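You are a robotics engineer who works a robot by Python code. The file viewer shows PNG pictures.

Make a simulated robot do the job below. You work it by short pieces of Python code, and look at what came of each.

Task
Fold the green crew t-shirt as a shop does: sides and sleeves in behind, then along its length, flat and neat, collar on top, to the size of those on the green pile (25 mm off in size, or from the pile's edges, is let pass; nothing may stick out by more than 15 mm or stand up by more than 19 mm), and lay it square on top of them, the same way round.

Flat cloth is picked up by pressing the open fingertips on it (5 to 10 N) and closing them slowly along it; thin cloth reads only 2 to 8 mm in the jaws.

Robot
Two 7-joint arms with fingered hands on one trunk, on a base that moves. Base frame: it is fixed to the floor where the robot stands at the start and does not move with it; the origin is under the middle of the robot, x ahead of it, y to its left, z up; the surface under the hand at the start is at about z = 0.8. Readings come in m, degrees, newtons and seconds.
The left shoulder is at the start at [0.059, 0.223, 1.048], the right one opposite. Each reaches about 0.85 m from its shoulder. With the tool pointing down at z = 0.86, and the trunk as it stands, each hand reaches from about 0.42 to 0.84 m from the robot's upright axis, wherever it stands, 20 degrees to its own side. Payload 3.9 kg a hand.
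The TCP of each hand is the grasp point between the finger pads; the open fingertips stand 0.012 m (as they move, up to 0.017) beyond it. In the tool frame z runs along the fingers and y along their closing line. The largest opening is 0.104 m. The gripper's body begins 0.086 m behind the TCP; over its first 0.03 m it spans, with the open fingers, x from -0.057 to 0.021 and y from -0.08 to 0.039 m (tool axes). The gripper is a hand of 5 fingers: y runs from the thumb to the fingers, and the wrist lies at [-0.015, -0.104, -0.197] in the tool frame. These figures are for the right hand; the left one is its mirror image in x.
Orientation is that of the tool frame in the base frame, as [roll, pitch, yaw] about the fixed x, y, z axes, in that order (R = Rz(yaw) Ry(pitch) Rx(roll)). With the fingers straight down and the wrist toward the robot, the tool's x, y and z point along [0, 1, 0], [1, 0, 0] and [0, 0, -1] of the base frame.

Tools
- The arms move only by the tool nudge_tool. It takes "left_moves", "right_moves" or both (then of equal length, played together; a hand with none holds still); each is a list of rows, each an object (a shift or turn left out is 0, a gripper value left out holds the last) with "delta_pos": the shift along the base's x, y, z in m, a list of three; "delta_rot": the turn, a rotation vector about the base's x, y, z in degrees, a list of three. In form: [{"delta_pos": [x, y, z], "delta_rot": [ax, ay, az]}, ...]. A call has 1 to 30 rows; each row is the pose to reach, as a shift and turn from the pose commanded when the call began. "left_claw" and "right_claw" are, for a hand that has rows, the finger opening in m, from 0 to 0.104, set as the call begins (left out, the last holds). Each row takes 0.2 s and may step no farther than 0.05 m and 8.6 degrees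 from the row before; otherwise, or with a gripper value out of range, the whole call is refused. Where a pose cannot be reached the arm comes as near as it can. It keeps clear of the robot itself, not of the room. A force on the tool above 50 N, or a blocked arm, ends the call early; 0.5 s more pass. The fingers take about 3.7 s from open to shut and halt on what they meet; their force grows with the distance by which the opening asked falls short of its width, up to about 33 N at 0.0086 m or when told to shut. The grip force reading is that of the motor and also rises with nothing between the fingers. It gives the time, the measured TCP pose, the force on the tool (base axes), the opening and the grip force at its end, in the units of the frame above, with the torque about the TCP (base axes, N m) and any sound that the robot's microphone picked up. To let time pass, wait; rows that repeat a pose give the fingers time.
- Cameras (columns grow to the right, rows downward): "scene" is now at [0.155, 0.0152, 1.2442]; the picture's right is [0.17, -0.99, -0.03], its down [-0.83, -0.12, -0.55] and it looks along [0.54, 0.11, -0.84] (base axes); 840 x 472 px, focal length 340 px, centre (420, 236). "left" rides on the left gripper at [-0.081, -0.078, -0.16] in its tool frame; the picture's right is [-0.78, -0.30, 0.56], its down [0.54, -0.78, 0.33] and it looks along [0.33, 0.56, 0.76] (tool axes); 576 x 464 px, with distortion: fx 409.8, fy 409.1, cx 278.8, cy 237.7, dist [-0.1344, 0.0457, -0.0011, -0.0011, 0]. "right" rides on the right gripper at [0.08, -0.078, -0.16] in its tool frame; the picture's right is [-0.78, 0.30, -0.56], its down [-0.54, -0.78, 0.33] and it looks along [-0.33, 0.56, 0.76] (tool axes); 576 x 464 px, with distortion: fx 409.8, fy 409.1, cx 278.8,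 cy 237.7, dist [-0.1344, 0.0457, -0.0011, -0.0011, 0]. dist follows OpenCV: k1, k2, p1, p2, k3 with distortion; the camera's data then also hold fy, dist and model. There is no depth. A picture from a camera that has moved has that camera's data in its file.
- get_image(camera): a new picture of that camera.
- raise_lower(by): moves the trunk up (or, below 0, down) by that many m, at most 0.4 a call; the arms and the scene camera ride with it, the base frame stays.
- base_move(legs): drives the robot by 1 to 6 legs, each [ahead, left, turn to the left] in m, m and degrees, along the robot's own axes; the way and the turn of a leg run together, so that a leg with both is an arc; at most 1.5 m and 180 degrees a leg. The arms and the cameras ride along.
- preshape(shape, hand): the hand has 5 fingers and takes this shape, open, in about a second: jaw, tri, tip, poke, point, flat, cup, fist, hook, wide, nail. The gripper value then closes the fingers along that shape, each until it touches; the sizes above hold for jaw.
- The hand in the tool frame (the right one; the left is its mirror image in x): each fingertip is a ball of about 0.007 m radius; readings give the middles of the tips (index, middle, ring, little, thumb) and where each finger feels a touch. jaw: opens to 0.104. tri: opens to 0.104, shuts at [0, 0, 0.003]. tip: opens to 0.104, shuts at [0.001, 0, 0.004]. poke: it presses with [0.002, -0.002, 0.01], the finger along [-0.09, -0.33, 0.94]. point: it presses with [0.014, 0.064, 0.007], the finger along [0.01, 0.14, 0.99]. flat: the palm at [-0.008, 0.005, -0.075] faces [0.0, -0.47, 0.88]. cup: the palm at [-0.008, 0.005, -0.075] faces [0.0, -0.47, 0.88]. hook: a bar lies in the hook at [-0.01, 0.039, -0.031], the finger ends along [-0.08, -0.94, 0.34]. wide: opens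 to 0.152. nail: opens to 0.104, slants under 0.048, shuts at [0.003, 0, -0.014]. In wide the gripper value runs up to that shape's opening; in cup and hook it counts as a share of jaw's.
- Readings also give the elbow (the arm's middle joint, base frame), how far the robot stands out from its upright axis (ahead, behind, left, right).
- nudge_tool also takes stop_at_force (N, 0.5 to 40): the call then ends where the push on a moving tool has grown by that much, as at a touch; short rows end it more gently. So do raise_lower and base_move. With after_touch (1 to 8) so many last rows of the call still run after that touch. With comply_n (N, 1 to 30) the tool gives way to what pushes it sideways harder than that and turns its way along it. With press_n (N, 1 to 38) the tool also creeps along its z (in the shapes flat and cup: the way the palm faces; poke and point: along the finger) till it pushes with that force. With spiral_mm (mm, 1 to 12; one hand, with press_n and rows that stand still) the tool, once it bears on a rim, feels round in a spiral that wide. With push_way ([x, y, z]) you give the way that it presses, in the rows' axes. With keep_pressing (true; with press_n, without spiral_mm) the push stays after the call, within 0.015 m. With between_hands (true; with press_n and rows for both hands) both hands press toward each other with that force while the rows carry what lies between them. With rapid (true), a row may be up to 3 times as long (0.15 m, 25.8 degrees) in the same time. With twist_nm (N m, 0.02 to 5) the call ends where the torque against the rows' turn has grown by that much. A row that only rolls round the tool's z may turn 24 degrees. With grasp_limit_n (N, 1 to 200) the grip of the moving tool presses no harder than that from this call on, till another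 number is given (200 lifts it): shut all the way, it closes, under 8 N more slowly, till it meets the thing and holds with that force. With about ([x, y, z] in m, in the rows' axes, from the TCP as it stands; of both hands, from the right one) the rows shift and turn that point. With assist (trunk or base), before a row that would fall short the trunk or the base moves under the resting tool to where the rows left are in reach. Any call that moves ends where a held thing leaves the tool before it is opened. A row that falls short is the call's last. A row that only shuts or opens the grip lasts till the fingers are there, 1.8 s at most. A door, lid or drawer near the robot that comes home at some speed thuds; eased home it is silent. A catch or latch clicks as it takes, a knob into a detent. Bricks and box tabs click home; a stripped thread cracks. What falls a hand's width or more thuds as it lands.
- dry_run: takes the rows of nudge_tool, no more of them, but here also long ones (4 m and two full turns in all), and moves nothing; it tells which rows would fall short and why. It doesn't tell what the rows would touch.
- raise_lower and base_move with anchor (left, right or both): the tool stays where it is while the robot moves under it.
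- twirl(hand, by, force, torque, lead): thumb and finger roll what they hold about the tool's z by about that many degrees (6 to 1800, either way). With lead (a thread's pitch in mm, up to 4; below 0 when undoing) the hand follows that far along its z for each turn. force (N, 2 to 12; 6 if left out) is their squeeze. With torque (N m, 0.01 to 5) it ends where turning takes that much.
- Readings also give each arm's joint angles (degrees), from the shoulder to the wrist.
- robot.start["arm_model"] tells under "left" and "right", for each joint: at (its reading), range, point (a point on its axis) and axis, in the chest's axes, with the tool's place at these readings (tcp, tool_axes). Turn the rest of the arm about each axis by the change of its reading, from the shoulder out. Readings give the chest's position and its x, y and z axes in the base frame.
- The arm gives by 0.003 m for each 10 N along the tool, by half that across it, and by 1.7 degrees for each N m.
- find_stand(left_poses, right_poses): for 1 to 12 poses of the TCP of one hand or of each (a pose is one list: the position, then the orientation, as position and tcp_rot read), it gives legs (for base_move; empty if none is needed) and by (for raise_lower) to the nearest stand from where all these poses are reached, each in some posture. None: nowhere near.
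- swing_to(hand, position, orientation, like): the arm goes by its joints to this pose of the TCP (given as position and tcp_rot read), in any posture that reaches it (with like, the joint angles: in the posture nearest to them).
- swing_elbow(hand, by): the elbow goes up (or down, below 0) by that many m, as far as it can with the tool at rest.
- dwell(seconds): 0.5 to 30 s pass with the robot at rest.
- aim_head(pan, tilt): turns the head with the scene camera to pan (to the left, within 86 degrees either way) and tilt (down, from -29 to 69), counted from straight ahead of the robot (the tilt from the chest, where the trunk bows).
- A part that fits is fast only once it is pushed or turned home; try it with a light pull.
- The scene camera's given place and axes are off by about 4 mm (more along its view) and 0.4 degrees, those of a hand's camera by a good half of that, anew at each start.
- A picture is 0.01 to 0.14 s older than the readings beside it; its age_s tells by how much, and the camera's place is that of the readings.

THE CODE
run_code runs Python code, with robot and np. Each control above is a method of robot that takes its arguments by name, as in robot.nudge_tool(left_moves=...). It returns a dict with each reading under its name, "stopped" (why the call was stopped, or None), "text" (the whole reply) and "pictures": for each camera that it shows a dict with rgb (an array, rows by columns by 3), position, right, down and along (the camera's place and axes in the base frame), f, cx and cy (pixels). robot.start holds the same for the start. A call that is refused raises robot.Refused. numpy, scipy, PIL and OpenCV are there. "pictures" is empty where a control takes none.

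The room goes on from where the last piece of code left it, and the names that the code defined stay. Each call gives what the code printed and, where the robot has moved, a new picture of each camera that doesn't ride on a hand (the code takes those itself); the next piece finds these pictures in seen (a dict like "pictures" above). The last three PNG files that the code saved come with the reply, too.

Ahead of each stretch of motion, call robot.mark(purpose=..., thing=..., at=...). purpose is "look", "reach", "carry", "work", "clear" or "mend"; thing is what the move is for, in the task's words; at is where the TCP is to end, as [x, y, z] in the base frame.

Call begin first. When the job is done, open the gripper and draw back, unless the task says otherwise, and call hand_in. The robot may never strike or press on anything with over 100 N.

Request:
begin()

```text
The code runs in /workdir/runs/start0.
time_s: 0.0
left_position: [0.4644, 0.321, 1.0409]
left_tcp_rot: [-179.9, 0.1, 90.1]
left_ft_force: [0.0, 0.0, 0.0]
left_moment: [0.0, 0.0, 0.0]
left_grip_width: 0.1037
left_grip_force: 0.1
left_shape: jaw
left_fingertips: [[-0.0055, 0.0584, 0.0033], [0.0105, 0.0594, 0.0039], [0.0277, 0.0603, 0.0008], [0.0435, 0.0568, -0.0189], [0.0002, -0.0595, 0.003]]
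left_joint angles: [103.9, 68.6, -55.8, 115.0, 80.9, -97.6, 42.3]
left_elbow: [0.193, 0.522, 1.069]
right_position: [0.4342, -0.049, 1.0806]
right_tcp_rot: [-179.9, 0.1, 89.9]
right_ft_force: [0.0, 0.0, 0.0]
right_moment: [0.0, 0.0, 0.0]
right_grip_width: 0.1037
right_grip_force: 0.0
right_shape: jaw
right_fingertips: [[0.0061, 0.0584, 0.0028], [-0.0111, 0.0587, 0.0033], [-0.0285, 0.0588, -0.0008], [-0.0425, 0.057, -0.0194], [0.0006, -0.0592, 0.0015]]
right_joint angles: [131.1, 27.9, -79.2, 111.4, -91.8, 99.4, -97.0]
right_elbow: [0.312, -0.359, 1.206]
trunk travel left (down, up): [-0.173, 0.219]
robot x, y, heading: [0.0011, -0.0042, -0.1]
stands out: [0.54, 0.42, 0.6, 0.42]
chest position: [0.021, 0.0013, 1.0541]
chest axes: [[0.9851, -0.0002, -0.1717], [0.0, 1.0, -0.0012], [0.1717, 0.0012, 0.9851]]
head pan, tilt: [9.8, 47.0]
at 0 s; pictures: scene
```

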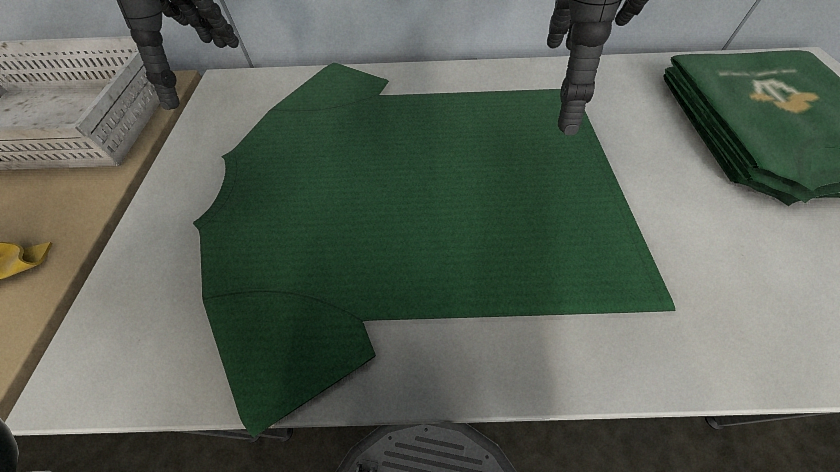

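```python
import numpy as np, cv2
from PIL import Image
print(robot.start.keys())
print({k:v for k,v in robot.start['pictures']['scene'].items() if k!='rgb'})
print(robot.start['arm_model'])
def save(p,name,scale=2):
    im=Image.fromarray(np.asarray(p['rgb']).astype(np.uint8))
    if scale!=1: im=im.resize((int(im.width*scale),int(im.height*scale)),Image.LANCZOS)
    im.save(name)
for c in ['scene','left','right']:
    r=robot.get_image(camera=c)
    print(r['text'])
    p=r['pictures'][c]
    print({k:v for k,v in p.items() if k!='rgb'})
    globals()['p0_'+c]=p
    save(p,f'{c}0.png',2 if c=='scene' else 1.5)
```

```text
dict_keys(['stopped', 'text', 'time_s', 'left_position', 'left_tcp_rot', 'left_ft_force', 'left_moment', 'left_grip_width', 'left_grip_force', 'left_shape', 'left_fingertips', 'left_joint angles', 'left_elbow', 'right_position', 'right_tcp_rot', 'right_ft_force', 'right_moment', 'right_grip_width', 'right_grip_force', 'right_shape', 'right_fingertips', 'right_joint angles', 'right_elbow', 'trunk travel left (down, up)', 'robot x, y, heading', 'stands out', 'chest position', 'chest axes', 'head pan, tilt', 'pictures', 'arm_model'])
{'position': array([0.155 , 0.0152, 1.2442]), 'right': array([ 0.1674, -0.9855, -0.028 ]), 'down': array([-0.8271, -0.1249, -0.548 ]), 'along': array([ 0.5365,  0.1148, -0.836 ]), 'f': 340.5, 'cx': 420.0, 'cy': 236.0, 'age_s': 0.041}
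{'left': {'at': [103.93, 68.58, -55.84, 114.99, 80.86, -97.64, 42.34], 'range': [[-66.0, 170.0], [-23.0, 147.0], [-147.0, 147.0], [2.0, 144.0], [-164.0, 164.0], [-115.0, 115.0], [-172.0, 172.0]], 'point': [[0.0383, 0.1522, 0.0006], [0.0383, 0.2218, 0.0007], [0.0731, 0.3132, 0.0095], [0.1665, 0.5207, 0.0447], [0.2173, 0.4703, 0.1129], [0.3005, 0.333, 0.2414], [0.3406, 0.3331, 0.2038]], 'axis': [[0.0002, -1.0, -0.0012], [-0.2421, -0.0012, 0.9702], [-0.3542, -0.9309, -0.0896], [0.7076, -0.2041, -0.6765], [-0.4046, 0.6678, -0.6247], [-0.4596, -0.7391, -0.4925], [-0.7298, -0.0017, 0.6837]], 'slides': [False, False, False, False, False, False, False], 'tcp': [0.4372, 0.3184, 0.0649], 'tool_axes': [[-0.0012, 1.0, 0.0012], [0.9852, 0.001, 0.1714], [0.1714, 0.0014, -0.9852]]}, 'right': {'at': [131.09, 27.88, -79.25, 111.41, -91.76, 99.41, -97.04], 'range': [[-66.0, 170.0], [-23.0, 147.0], [-147.0, 147.0], [2.0, 144.0], [-164.0, 164.0], [-115.0, 115.0], [-172.0, 172.0]], 'point': [[0.0383, -0.1548, 0.0002], [0.0384, -0.2243, 0.0001], [0.1038, -0.2704, 0.0573], [0.2608, -0.3604, 0.1995], [0.2714, -0.268, 0.233], [0.2641, -0.0667, 0.2744], [0.3042, -0.0667, 0.2368]], 'axis': [[0.0002, -1.0, -0.0012], [0.6584, 0.0011, -0.7527], [0.6654, -0.4682, 0.5814], [-0.7125, -0.1659, 0.6818], [-0.0355, 0.9789, 0.2011], [-0.6786, 0.1241, -0.7239], [0.7296, -0.0001, -0.6839]], 'slides': [False, False, False, False, False, False, False], 'tcp': [0.4007, -0.0517, 0.0979], 'tool_axes': [[0.0011, 1.0, 0.0011], [0.9853, -0.0013, 0.1711], [0.1711, 0.0009, -0.9853]]}}
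taken
{'position': array([0.155 , 0.0152, 1.2442]), 'right': array([ 0.1674, -0.9855, -0.028 ]), 'down': array([-0.8271, -0.1249, -0.548 ]), 'along': array([ 0.5365,  0.1148, -0.836 ]), 'f': 340.5, 'cx': 420.0, 'cy': 236.0, 'age_s': 0.041}
taken
{'position': array([0.3866, 0.2404, 1.2006]), 'right': array([-0.2966, -0.7764, -0.5561]), 'down': array([-0.7782,  0.534 , -0.3306]), 'along': array([ 0.5537,  0.3347, -0.7625]), 'f': 409.8, 'cx': 278.8, 'cy': 237.7, 'fy': 409.1, 'dist': array([-0.1344,  0.0457, -0.0011, -0.0011,  0.    ]), 'model': 'radial', 'age_s': 0.043}
taken
{'position': array([0.3563, 0.0316, 1.2396]), 'right': array([ 0.2967, -0.7764,  0.556 ]), 'down': array([-0.7783, -0.5339, -0.3303]), 'along': array([ 0.5533, -0.3348, -0.7627]), 'f': 409.8, 'cx': 278.8, 'cy': 237.7, 'fy': 409.1, 'dist': array([-0.1344,  0.0457, -0.0011, -0.0011,  0.    ]), 'model': 'radial', 'age_s': 0.022}
at 0 s; pictures: scene0.png, left0.png, right0.png
```

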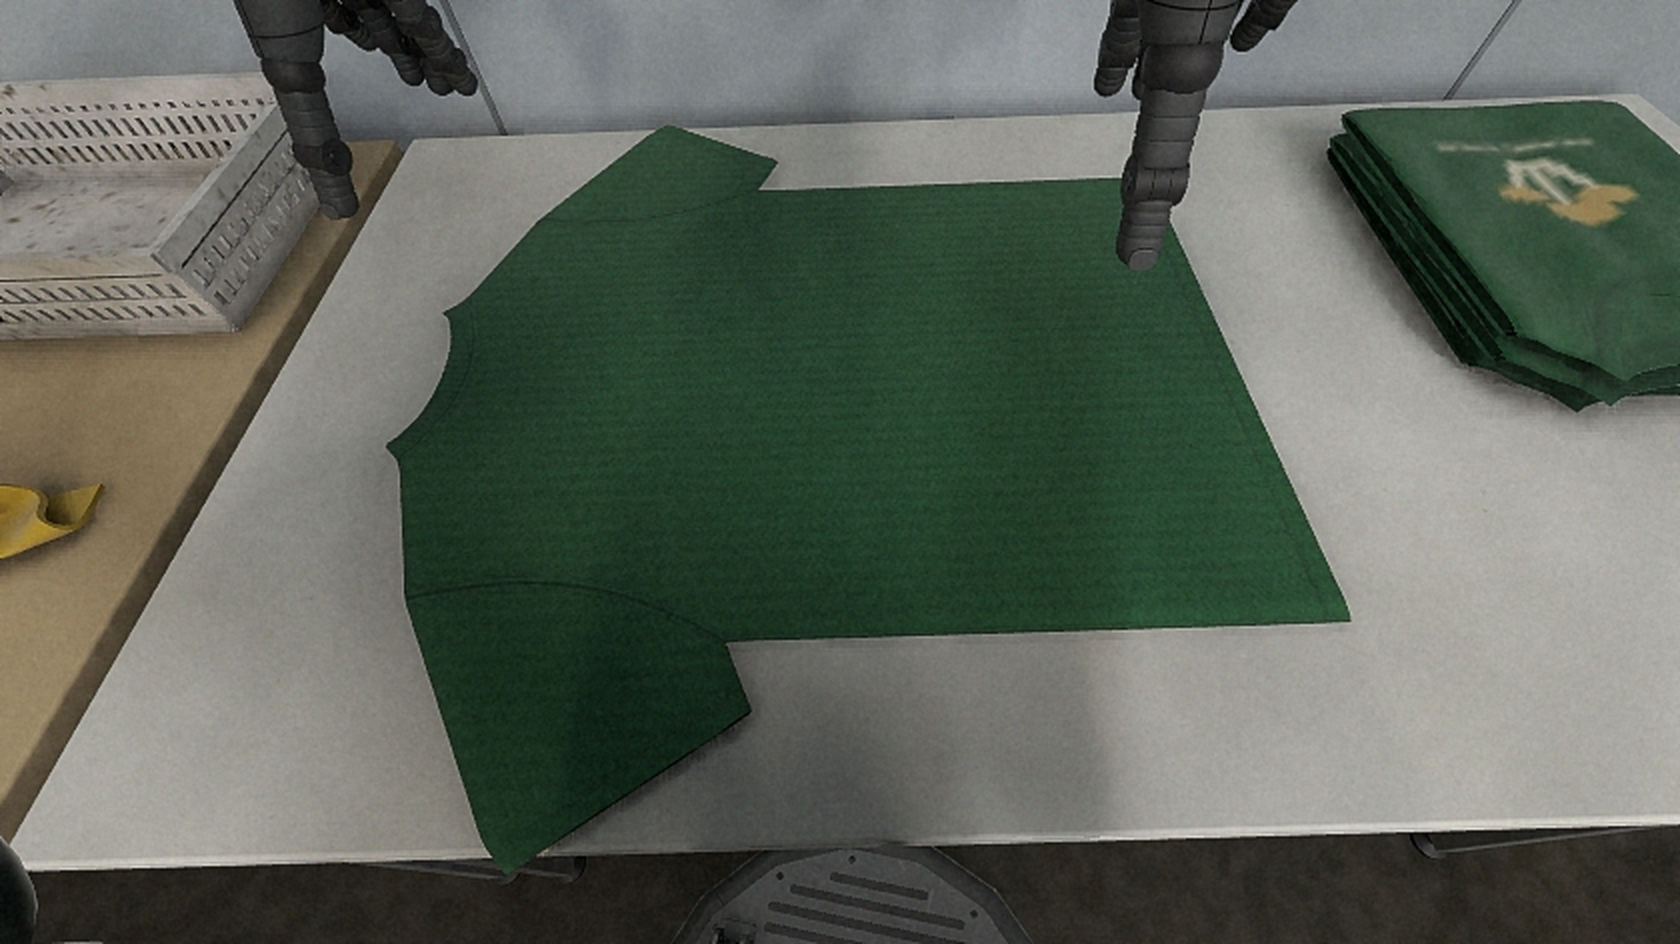

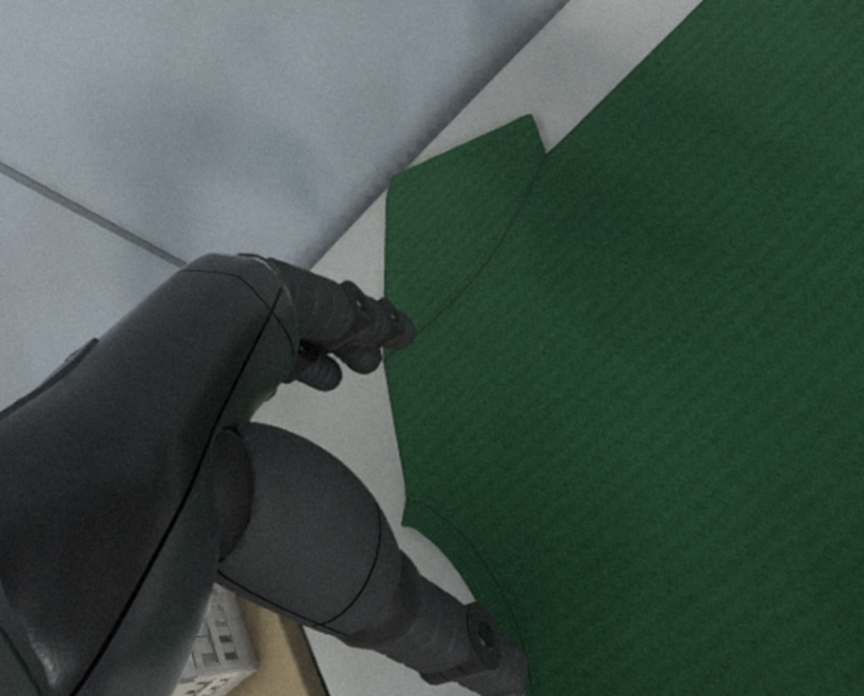

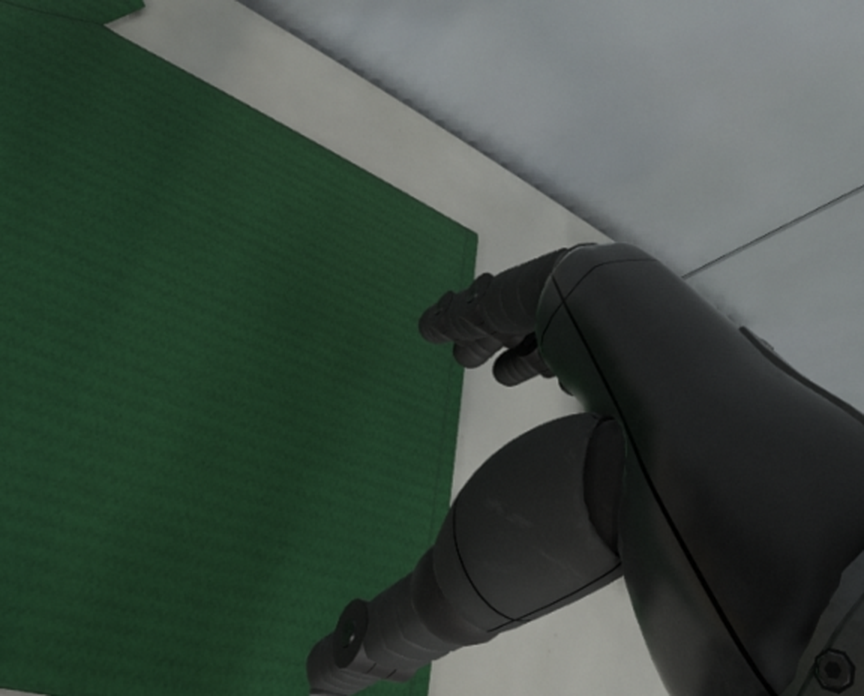

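```python
def ray(p,u,v):
    fx=p['f']; fy=p.get('fy',fx)
    if 'dist' in p:
        K=np.array([[fx,0,p['cx']],[0,fy,p['cy']],[0,0,1.]])
        x,y=cv2.undistortPoints(np.array([[[u,v]]],float),K,np.array(p['dist'],float))[0,0]
    else:
        x=(u-p['cx'])/fx; y=(v-p['cy'])/fy
    d=np.array(p['along'])+x*np.array(p['right'])+y*np.array(p['down'])
    return np.array(p['position'],float),d/np.linalg.norm(d)
def onz(p,u,v,z):
    o,d=ray(p,u,v); return o+d*(z-o[2])/d[2]
def tri(obs):
    A=np.zeros((3,3));b=np.zeros(3)
    for p,u,v in obs:
        o,d=ray(p,u,v); M=np.eye(3)-np.outer(d,d); A+=M;b+=M@o
    X=np.linalg.solve(A,b)
    res=[np.linalg.norm(np.cross(X-ray(*ob)[0],ray(*ob)[1])) for ob in obs]
    return X,res
def proj(p,X):
    X=np.atleast_2d(X)-np.array(p['position'])
    z=X@np.array(p['along']); x=X@np.array(p['right'])/z; y=X@np.array(p['down'])/z
    fx=p['f']; fy=p.get('fy',fx)
    if 'dist' in p:
        k1,k2,p1,p2,k3=p['dist']; r2=x*x+y*y
        rad=1+k1*r2+k2*r2*r2+k3*r2**3
        x,y=x*rad+2*p1*x*y+p2*(r2+2*x*x), y*rad+p1*(r2+2*y*y)+2*p2*x*y
        bad=(r2>1.6)|(z<=0.01)
    else: bad=z<=0.01
    u=fx*x+p['cx']; v=fy*y+p['cy']
    u=np.where(bad,-1e4,u); v=np.where(bad,-1e4,v)
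    return np.stack([u,v],1)
np.set_printoptions(precision=4,suppress=True,linewidth=160)
print(tri([(p0_scene,759/2,190/2),(p0_left,546/1.5,152/1.5),(p0_right,104/1.5,24/1.5)]))
print(tri([(p0_scene,777/2,161/2),(p0_left,532/1.5,114/1.5),(p0_right,146/1.5,7/1.5)]))
print(tri([(p0_scene,443/2,313/2),(p0_left,402/1.5,524/1.5)]))
robot.mark(purpose="look",thing="green pile",at=[0.4342,-0.049,1.0806])
r=robot.aim_head(pan=-38,tilt=42)
print(r['text'])
p1=robot.get_image(camera='scene')['pictures']['scene']
save(p1,'scene1.png',2)
```

```text
(array([0.7881, 0.2313, 0.7939]), [np.float64(0.006957294138270829), np.float64(0.003076421443726128), np.float64(0.003990809971622173)])
(array([0.8368, 0.221 , 0.7962]), [np.float64(0.007136642346992069), np.float64(0.00377626326843423), np.float64(0.003617631978866145)])
(array([0.5513, 0.4719, 0.8082]), [np.float64(0.004220909087037585), np.float64(0.004220909087037385)])
time_s: 1.6
left_position: [0.4647, 0.3209, 1.0405]
left_tcp_rot: [-179.8, 0.1, 90.1]
left_ft_force: [0.1, 0.0, 0.2]
left_moment: [-0.01, 0.02, -0.01]
left_grip_width: 0.1037
left_grip_force: 0.1
left_shape: jaw
left_fingertips: [[-0.0055, 0.0584, 0.0033], [0.0105, 0.0594, 0.0039], [0.0277, 0.0603, 0.0008], [0.0435, 0.0568, -0.0189], [0.0002, -0.0595, 0.003]]
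left_joint angles: [103.9, 68.6, -55.9, 114.9, 80.9, -97.6, 42.3]
left_elbow: [0.193, 0.522, 1.069]
right_position: [0.4345, -0.049, 1.0806]
right_tcp_rot: [-179.8, 0.2, 89.9]
right_ft_force: [0.0, -0.1, 0.0]
right_moment: [0.01, 0.0, 0.01]
right_grip_width: 0.1037
right_grip_force: 0.0
right_shape: jaw
right_fingertips: [[0.0061, 0.0584, 0.0028], [-0.0111, 0.0587, 0.0033], [-0.0285, 0.0588, -0.0008], [-0.0425, 0.057, -0.0194], [0.0006, -0.0592, 0.0015]]
right_joint angles: [131.1, 27.8, -79.3, 111.3, -91.7, 99.4, -97.1]
right_elbow: [0.312, -0.359, 1.206]
trunk travel left (down, up): [-0.173, 0.219]
robot x, y, heading: [0.0011, -0.0042, -0.1]
stands out: [0.54, 0.42, 0.6, 0.42]
chest position: [0.021, 0.0013, 1.0541]
chest axes: [[0.9851, -0.0002, -0.1717], [0.0, 1.0, -0.0012], [0.1717, 0.0012, 0.9851]]
head pan, tilt: [-38.0, 42.0]
at 2 s; pictures: scene, scene1.png
```

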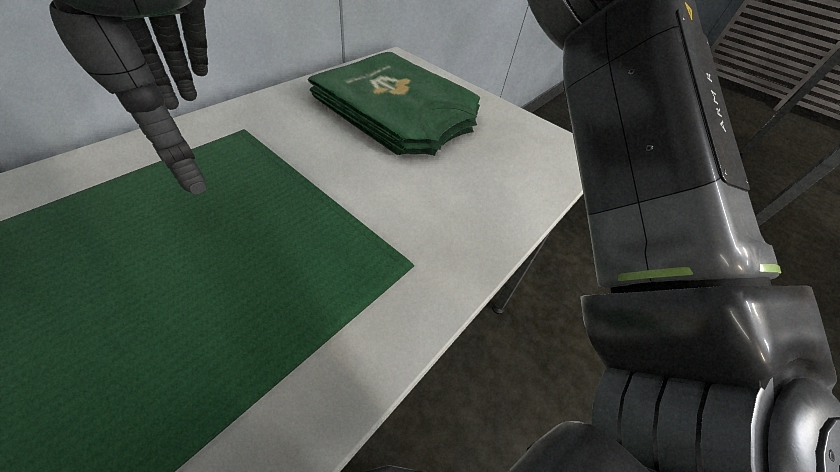

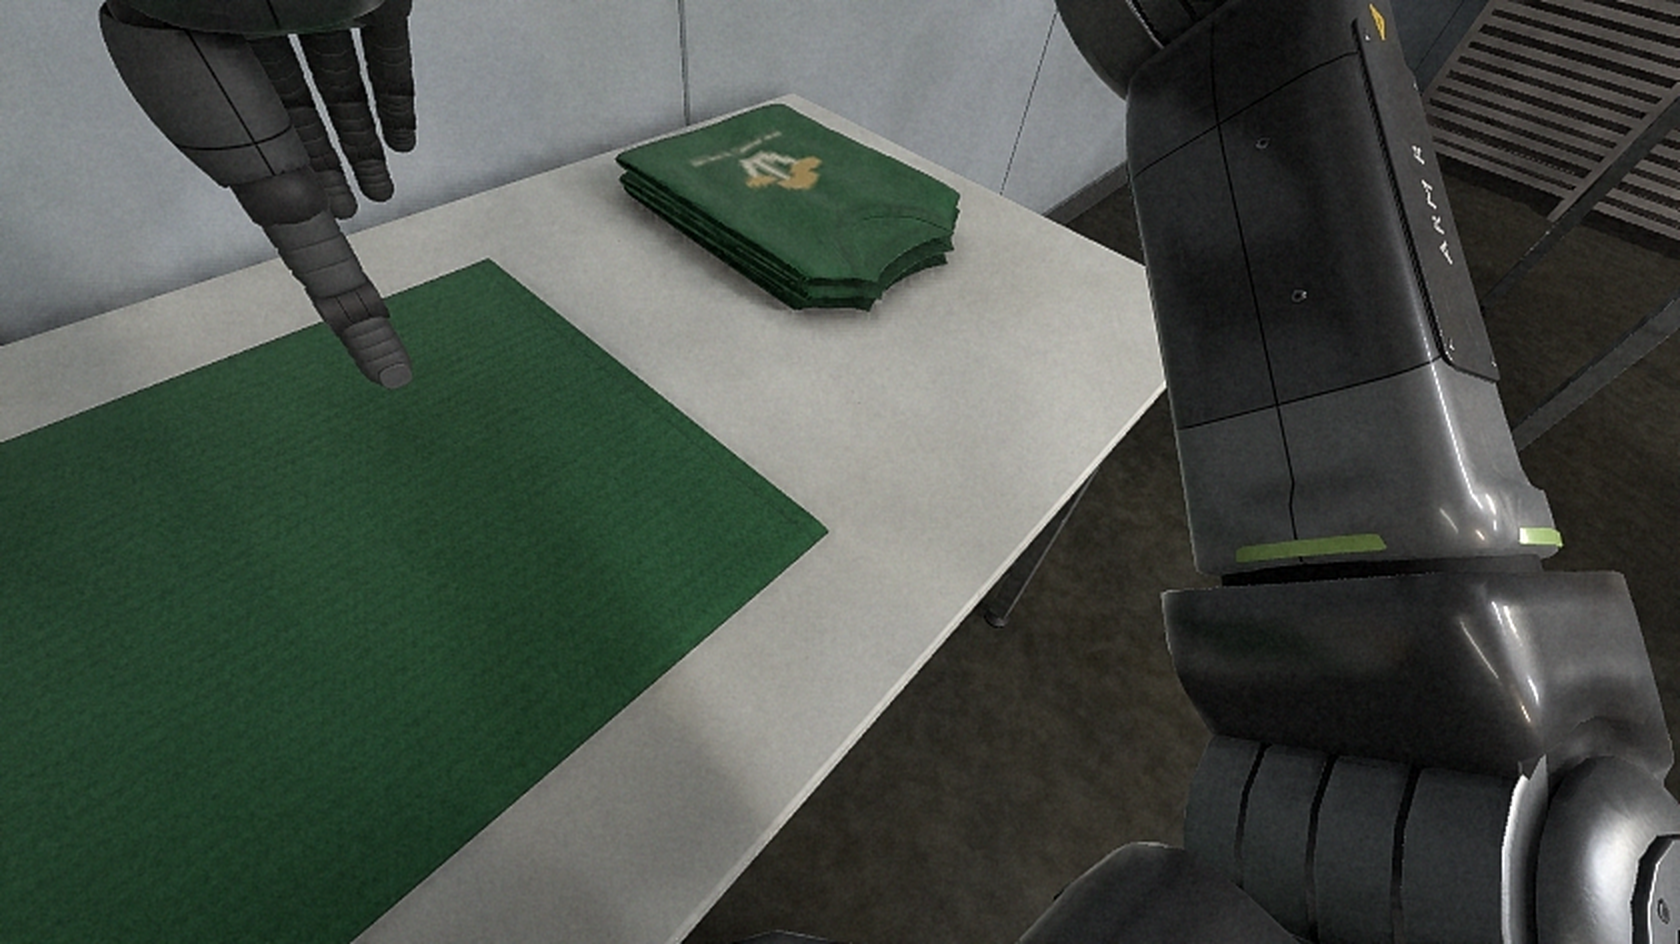

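```python
def topview(p,z,xr,yr,res=0.001,grid=0.05,gain=1.3):
    xs=np.arange(xr[1],xr[0],-res); ys=np.arange(yr[1],yr[0],-res)
    X,Y=np.meshgrid(xs,ys,indexing='ij')
    uv=proj(p,np.stack([X.ravel(),Y.ravel(),np.full(X.size,z)],1))
    im=cv2.remap(np.asarray(p['rgb']).astype(np.uint8),uv[:,0].reshape(X.shape).astype(np.float32),uv[:,1].reshape(X.shape).astype(np.float32),cv2.INTER_CUBIC)
    im=np.clip(255*(im/255.)**(1/gain),0,255).astype(np.uint8)
    im=np.ascontiguousarray(im)
    if grid:
        ov=im.copy()
        for x in np.arange(np.ceil(xr[0]/grid)*grid,xr[1],grid):
            r_=int(round((xr[1]-x)/res)); cv2.line(ov,(0,r_),(im.shape[1],r_),(255,255,0),1)
        for y in np.arange(np.ceil(yr[0]/grid)*grid,yr[1],grid):
            c_=int(round((yr[1]-y)/res)); cv2.line(ov,(c_,0),(c_,im.shape[0]),(255,255,0),1)
        im=cv2.addWeighted(ov,0.25,im,0.75,0)
        for x in np.arange(np.ceil(xr[0]/grid)*grid,xr[1],grid):
            r_=int(round((xr[1]-x)/res)); cv2.putText(im,f'{x:.2f}',(2,r_-2),0,0.4,(255,0,0),1)
        for y in np.arange(np.ceil(yr[0]/grid)*grid,yr[1],grid):
            c_=int(round((yr[1]-y)/res)); cv2.putText(im,f'{y:.2f}',(c_+2,12),0,0.4,(255,0,0),1)
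    return im
def crop(p,box,name,s=5,gain=1.4):
    im=np.asarray(p['rgb'])[box[1]:box[3],box[0]:box[2]]
    im=np.clip(255*(im/255.)**(1/gain),0,255).astype(np.uint8)
    Image.fromarray(im).resize((im.shape[1]*s,im.shape[0]*s),Image.BICUBIC).save(name)
print({k:v for k,v in p1.items() if k!='rgb'})
Image.fromarray(topview(p0_scene,0.8,(0.1,1.0),(-0.7,0.75))).save('top0.png')
Image.fromarray(topview(p1,0.8,(0.1,1.0),(-1.0,0.3))).save('top1.png')
crop(p1,(290,35,500,170),'pile1.png',7)
```

```text
{'position': array([ 0.1437, -0.0505,  1.2535]), 'right': array([-0.6062, -0.7881,  0.1066]), 'down': array([-0.6474,  0.4112, -0.6418]), 'along': array([ 0.462 , -0.4581, -0.7595]), 'f': 340.5, 'cx': 420.0, 'cy': 236.0, 'age_s': 0.038}
at 2 s; pictures: top0.png, top1.png, pile1.png
```

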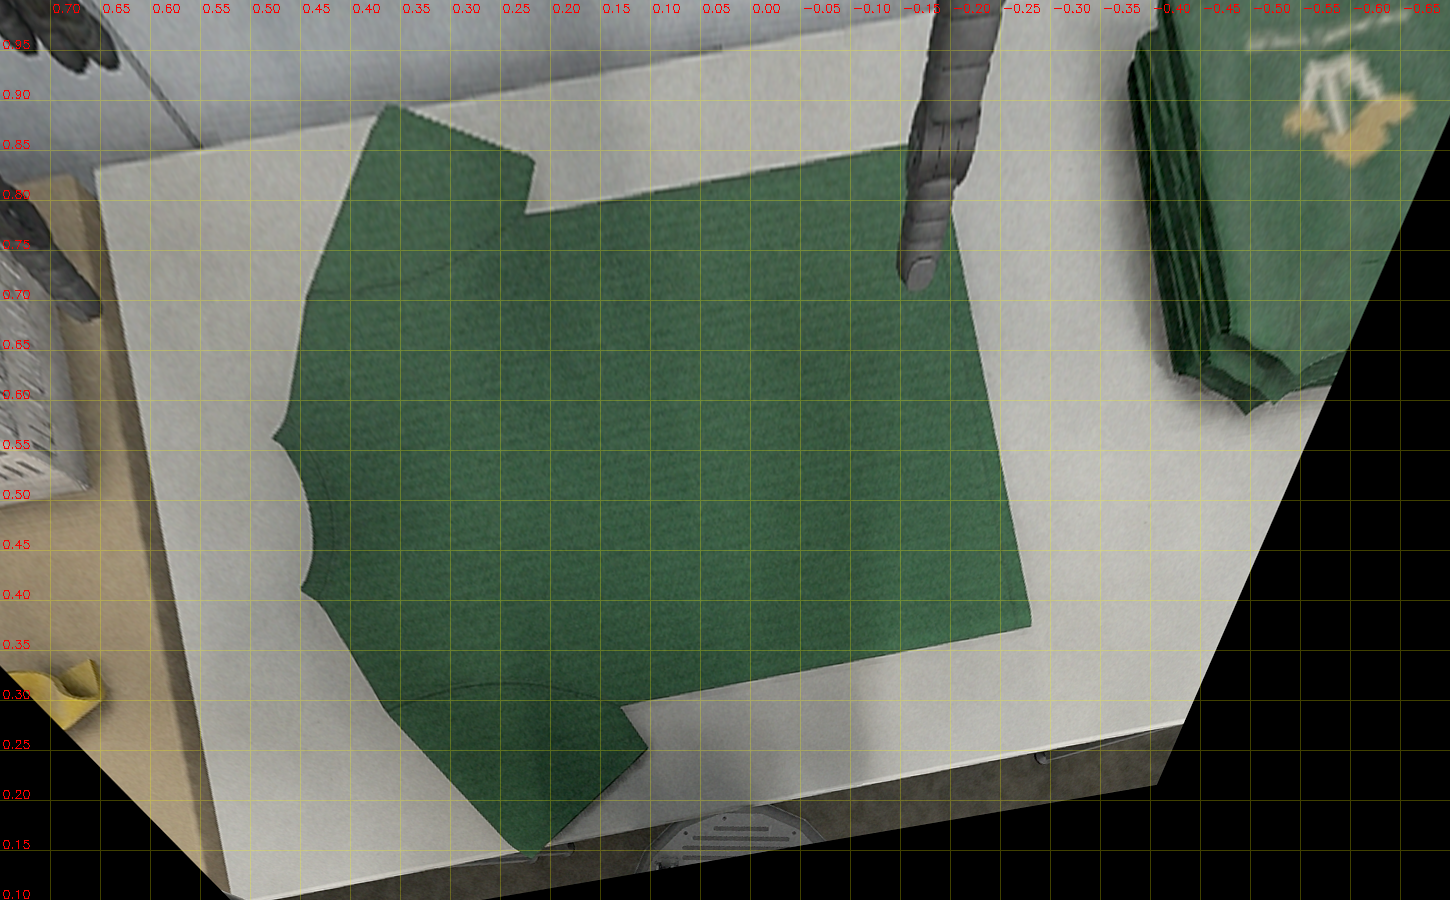

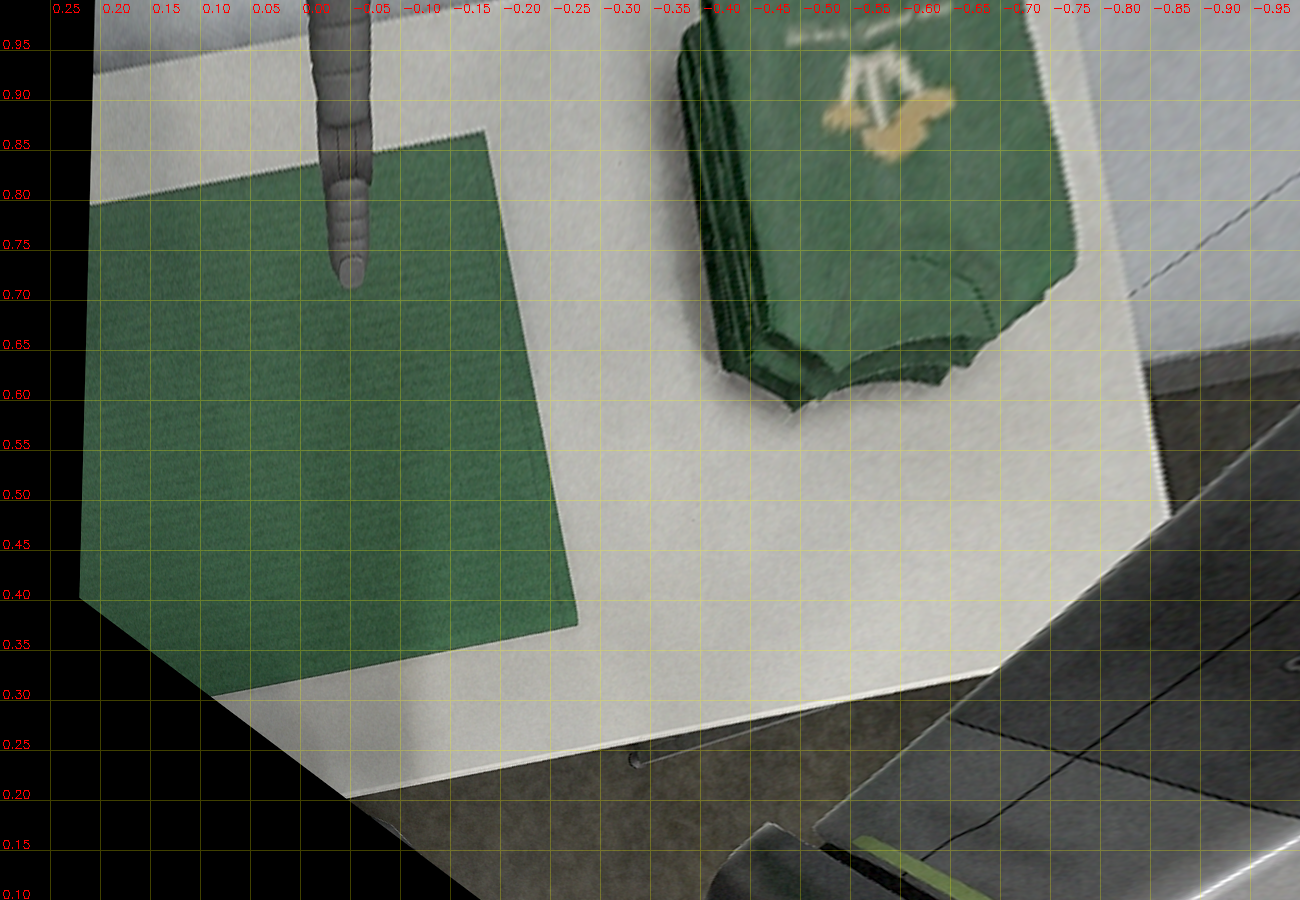

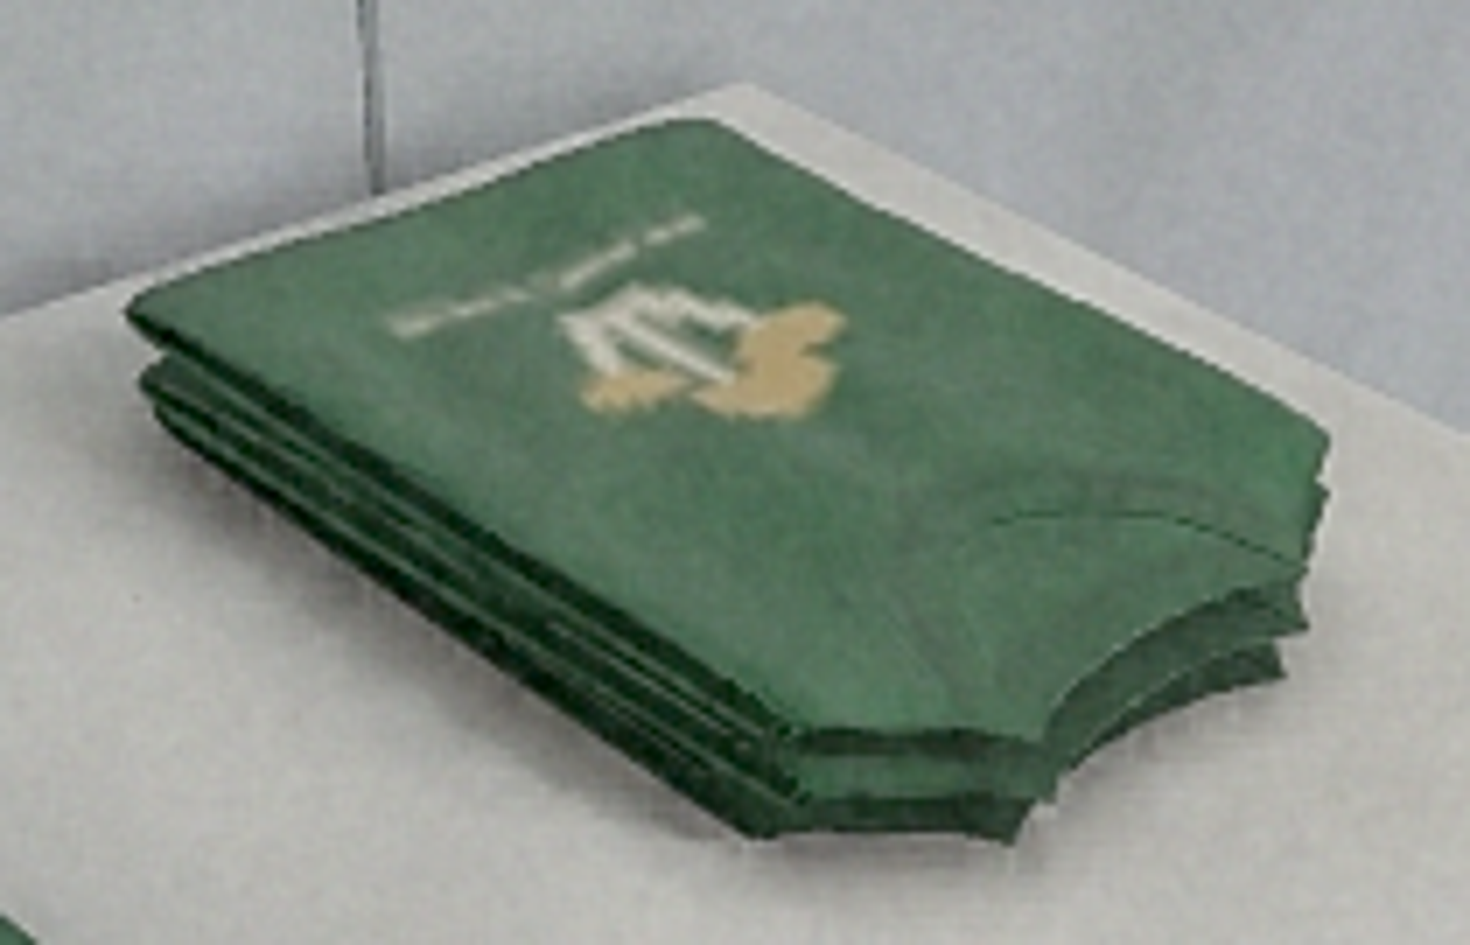

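```python
from scipy.spatial.transform import Rotation as Rot
TH=np.radians(10.8)
RT=np.array([[np.cos(TH),-np.sin(TH),0],[np.sin(TH),np.cos(TH),0],[0,0,1]])
def W(p): return np.asarray(p,float)@RT.T     # table -> base
def T(p): return np.asarray(p,float)@RT       # base -> table
def tview(p,z,ar,br,res=0.001,grid=0.05,gain=1.4):
    q=dict(p); 
    for k in ['position','right','down','along']: q[k]=T(p[k])
    return topview(q,z,ar,br,res,grid,gain)
pts={'hemN':(1350,621),'pitN':(726,642),'cuffN_lo':(751,711),'cuffN_hi':(505,876),'shN':(406,598),'colN':(386,445),'colF':(443,313),'shF':(539,221),'cuffF_hi':(668,125),'cuffF_lo':(777,161),'pitF':(759,190),'tabFL':(413,140),'tabFR':(1636,95),'tabN1':(100,869),'tabN2':(1600,826)}
for k,(u,v) in pts.items(): print(k,T(onz(p0_scene,u/2,v/2,0.80)))
for k,(u,v) in {'hemN':(828,531),'hemF':(489,259),'tabFR':(792,94),'tabR':(1140,266),'tabN':(1160,388),'tabN2':(690,935)}.items(): print(k,T(onz(p1,u/2,v/2,0.80)))
def pc(u,v): return (290+(u+0.5)/7-0.5,35+(v+0.5)/7-0.5)
for z in [0.84,0.85,0.86]:
    print(z)
    for k,uv in {'FL':(125,312),'FR':(705,118),'shR':(1328,437),'shL':(785,730),'colL':(1040,742),'colR':(1300,570)}.items(): print('  ',k,T(onz(p1,*pc(*uv),z)))
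for k,uv in {'botFL':(155,415),'botshL':(755,838),'botcolL':(1012,843),'botcolR':(1285,676)}.items(): print('  ',k,T(onz(p1,*pc(*uv),0.803)))
crop(p0_scene,(180,270,420,450),'c1.png',6,1.8)
crop(p0_scene,(640,30,840,220),'c2.png',6,1.8)
Image.fromarray(tview(p0_scene,0.8,(0.1,1.05),(-0.8,0.6))).save('top0.png')
```

```text
hemN [ 0.3145 -0.3457  0.8   ]
pitN [0.3126 0.072  0.8   ]
cuffN_lo [0.2669 0.0527 0.8   ]
cuffN_hi [0.1793 0.1884 0.8   ]
shN [0.3516 0.3024 0.8   ]
colN [0.4874 0.364  0.8   ]
colF [0.6402 0.363  0.8   ]
shF [0.7736 0.3018 0.8   ]
cuffF_hi [0.9466 0.1865 0.8   ]
cuffF_lo [0.8651 0.0544 0.8   ]
pitF [0.8129 0.0722 0.8   ]
tabFL [0.9356 0.488  0.8   ]
tabFR [ 0.9311 -0.9364  0.8   ]
tabN1 [0.188  0.4269 0.8   ]
tabN2 [ 0.1904 -0.4329  0.8   ]
hemN [ 0.3163 -0.3426  0.8   ]
hemF [ 0.8158 -0.3428  0.8   ]
tabFR [ 0.9383 -0.9394  0.8   ]
tabR [ 0.3151 -0.9395  0.8   ]
tabN [ 0.1948 -0.7326  0.8   ]
tabN2 [ 0.1881 -0.0892  0.8   ]
0.84
   FL [ 0.8534 -0.5406  0.84  ]
   FR [ 0.8545 -0.8267  0.84  ]
   shR [ 0.5347 -0.8242  0.84  ]
   shL [ 0.5347 -0.5389  0.84  ]
   colL [ 0.4811 -0.5945  0.84  ]
   colR [ 0.4877 -0.7408  0.84  ]
0.85
   FL [ 0.836  -0.5294  0.85  ]
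   FR [ 0.837  -0.8086  0.85  ]
   shR [ 0.5249 -0.8061  0.85  ]
   shL [ 0.5249 -0.5277  0.85  ]
   colL [ 0.4727 -0.582   0.85  ]
   colR [ 0.4791 -0.7247  0.85  ]
0.86
   FL [ 0.8185 -0.5182  0.86  ]
   FR [ 0.8196 -0.7904  0.86  ]
   shR [ 0.5152 -0.788   0.86  ]
   shL [ 0.5152 -0.5165  0.86  ]
   colL [ 0.4642 -0.5694  0.86  ]
   colR [ 0.4705 -0.7086  0.86  ]
   botFL [ 0.8498 -0.5444  0.803 ]
   botshL [ 0.5372 -0.5316  0.803 ]
   botcolL [ 0.4832 -0.5917  0.803 ]
   botcolR [ 0.4821 -0.7387  0.803 ]
at 2 s; pictures: c1.png, c2.png, top0.png
```

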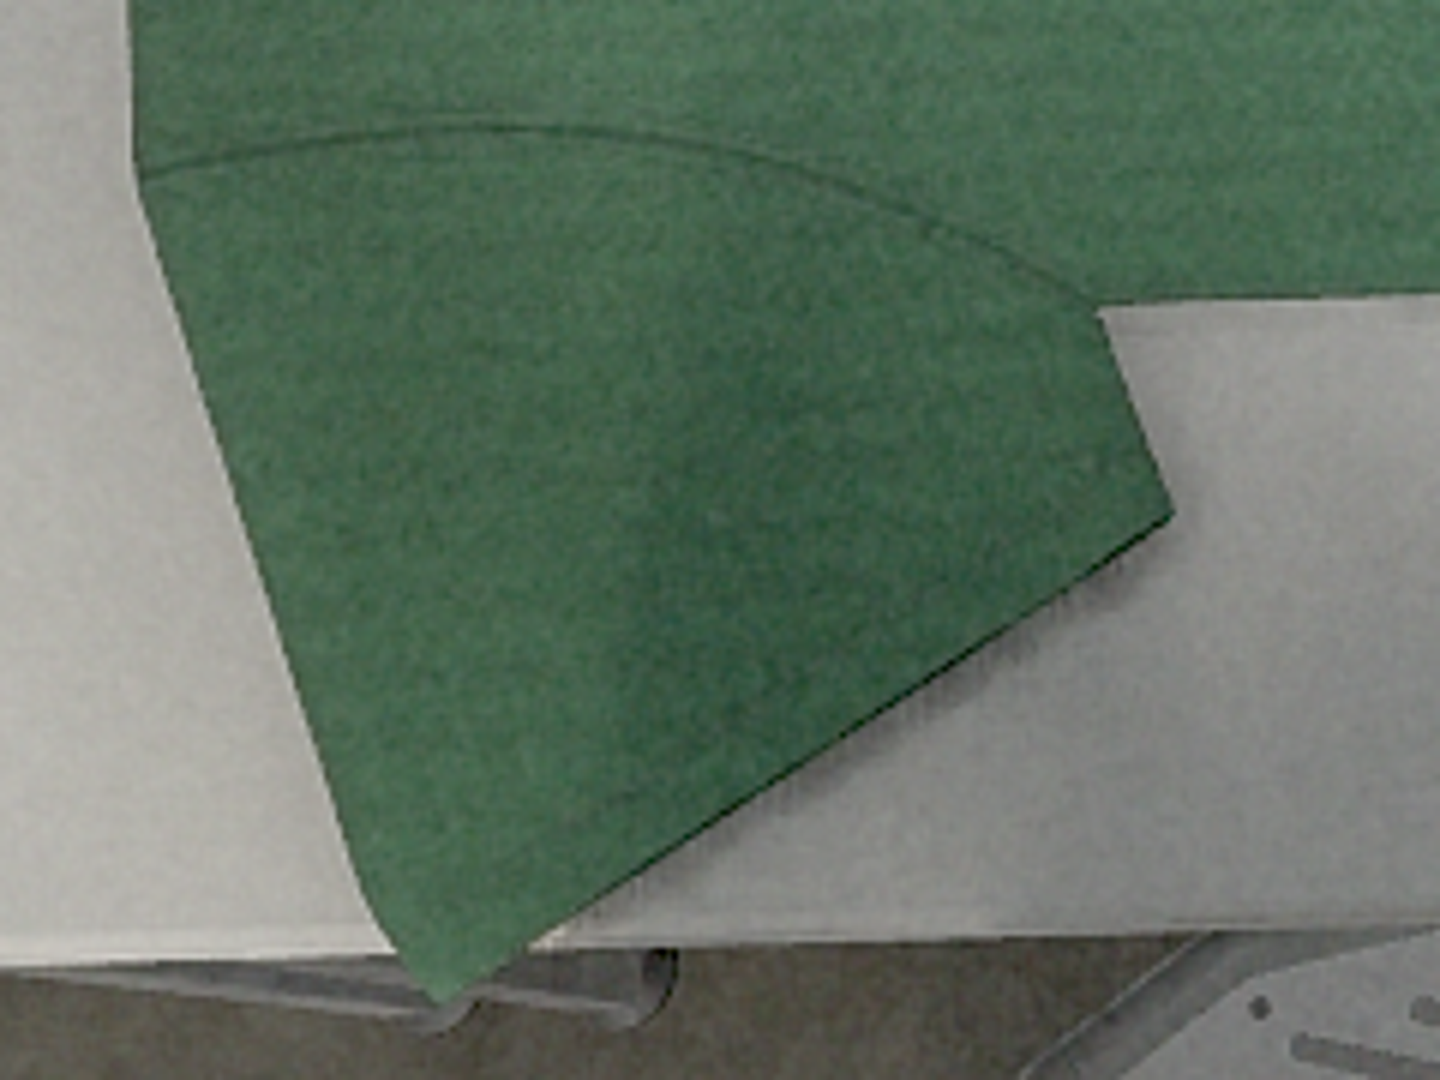

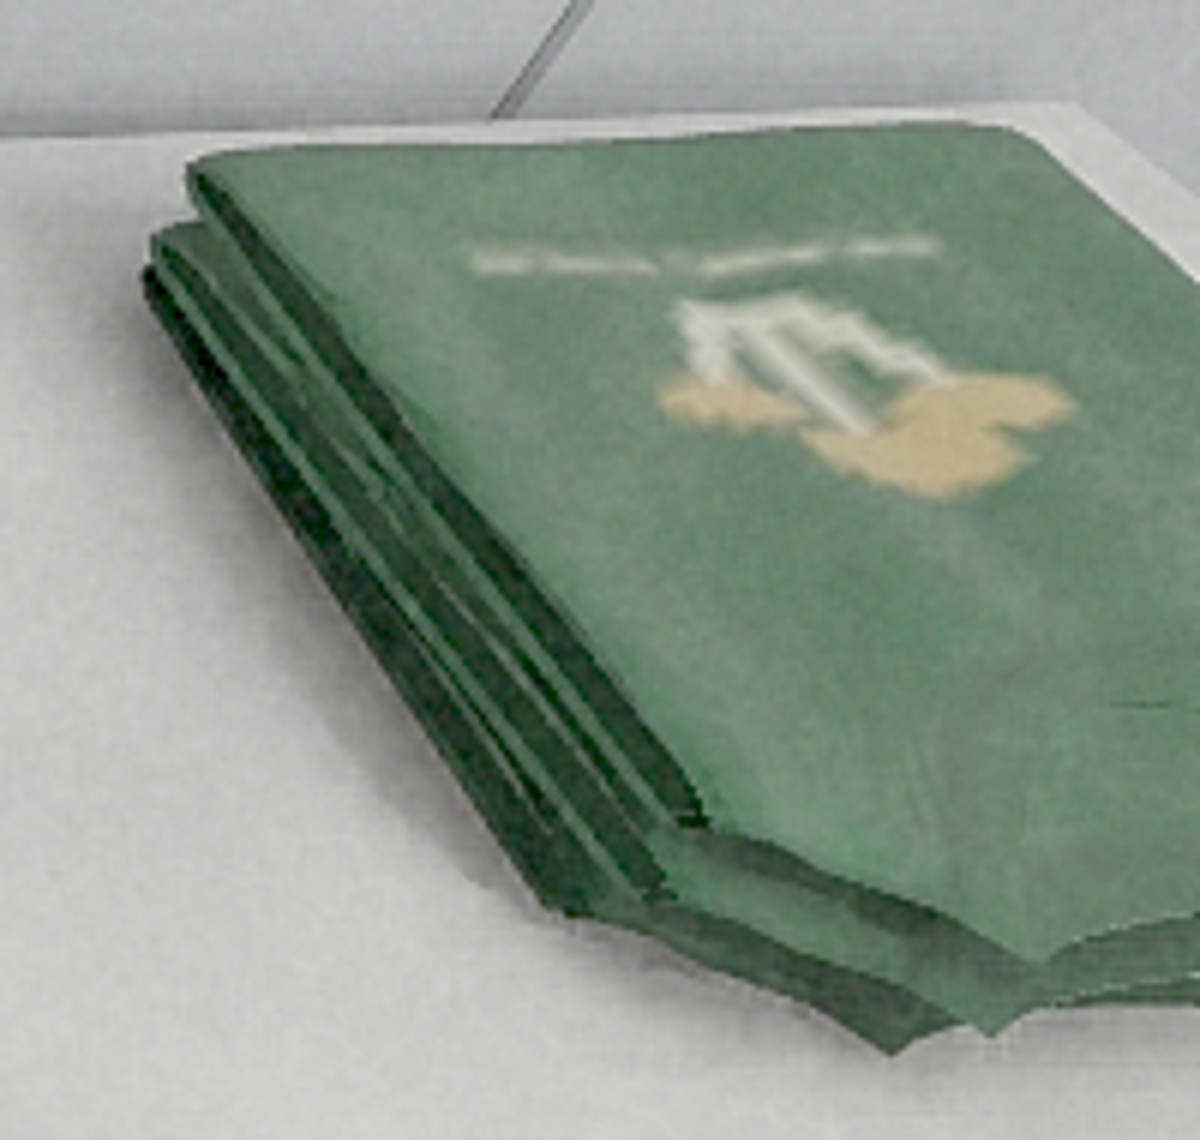

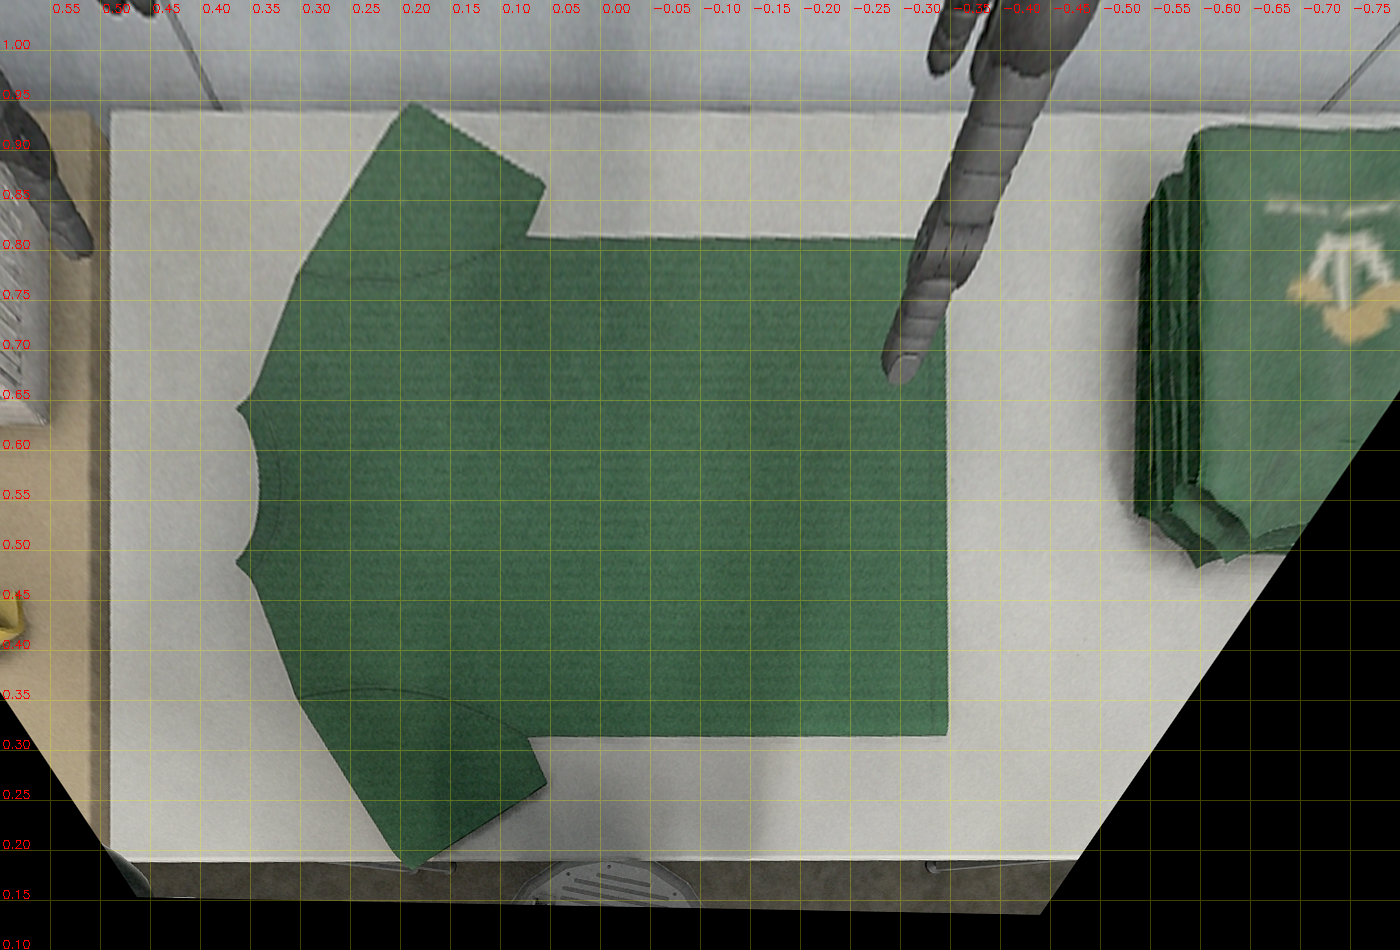

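```python
R0=np.array([[0,1,0],[1,0,0],[0,0,-1.]]).T
def ori(yaw=0,tilt=0,roll=0):
    # table frame; tilt>0: fingers point toward tool +y (away from the robot); yaw about up
    return RT@Rot.from_euler('z',yaw,degrees=True).as_matrix()@Rot.from_euler('y',-tilt,degrees=True).as_matrix()@Rot.from_euler('x',roll,degrees=True).as_matrix()@R0
def rpy(R): return Rot.from_matrix(R).as_euler('xyz',degrees=True)
def pose(p,R): return [float(x) for x in list(W(p))+list(rpy(R))]
print(T(ori(0,30)[:,2]))
print('wall base',T(onz(p1,1062/2,221/2,0.0)),T(onz(p1,1128/2,178/2,0.0)))
for z in (0.1,0.2,0.3,0.4): print('base front',z,onz(p0_scene,426,423,z))
for aL in (0.84,0.87,0.89):
    r=robot.find_stand(left_poses=[pose([aL,0.19,0.81],ori()),pose([0.71,0.19,0.97],ori(0,20)),pose([0.54,0.19,0.83],ori(0,35))],right_poses=[pose([0.785,-0.315,0.81],ori()),pose([0.71,-0.315,0.88],ori(0,20)),pose([0.64,-0.315,0.83],ori(0,35))])
    print(aL,{k:v for k,v in r.items() if k!='pictures'})
r=robot.find_stand(left_poses=[pose([0.24,0.19,0.81],ori()),pose([0.42,0.19,0.97],ori(0,-10)),pose([0.59,0.19,0.83],ori(0,-25))],right_poses=[pose([0.34,-0.315,0.81],ori()),pose([0.42,-0.315,0.88],ori(0,-10)),pose([0.5,-0.315,0.83],ori(0,-25))])
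print({k:v for k,v in r.items() if k!='pictures'})
```

```text
[ 0.5   -0.    -0.866]
wall base [ 0.9834 -2.5041  0.    ] [ 0.9772 -3.065   0.    ]
base front 0.1 [0.2407 0.0442 0.1   ]
base front 0.2 [0.2332 0.0417 0.2   ]
base front 0.3 [0.2257 0.0391 0.3   ]
base front 0.4 [0.2182 0.0366 0.4   ]
0.84 {'stopped': None, 'text': 'legs: [[0.15, -0.15, 0.0]]\nby: 0.0', 'legs': [[0.15, -0.15, 0.0]], 'by': 0.0}
0.87 {'stopped': None, 'text': 'legs: [[0.15, -0.15, 0.0]]\nby: 0.0', 'legs': [[0.15, -0.15, 0.0]], 'by': 0.0}
0.89 {'stopped': None, 'text': 'legs: [[0.15, -0.15, 0.0]]\nby: 0.0', 'legs': [[0.15, -0.15, 0.0]], 'by': 0.0}
{'stopped': None, 'text': 'legs: [[0.075, 0.0, 0.0]]\nby: 0.2', 'legs': [[0.075, 0.0, 0.0]], 'by': 0.2}
at 2 s; pictures: scene
```

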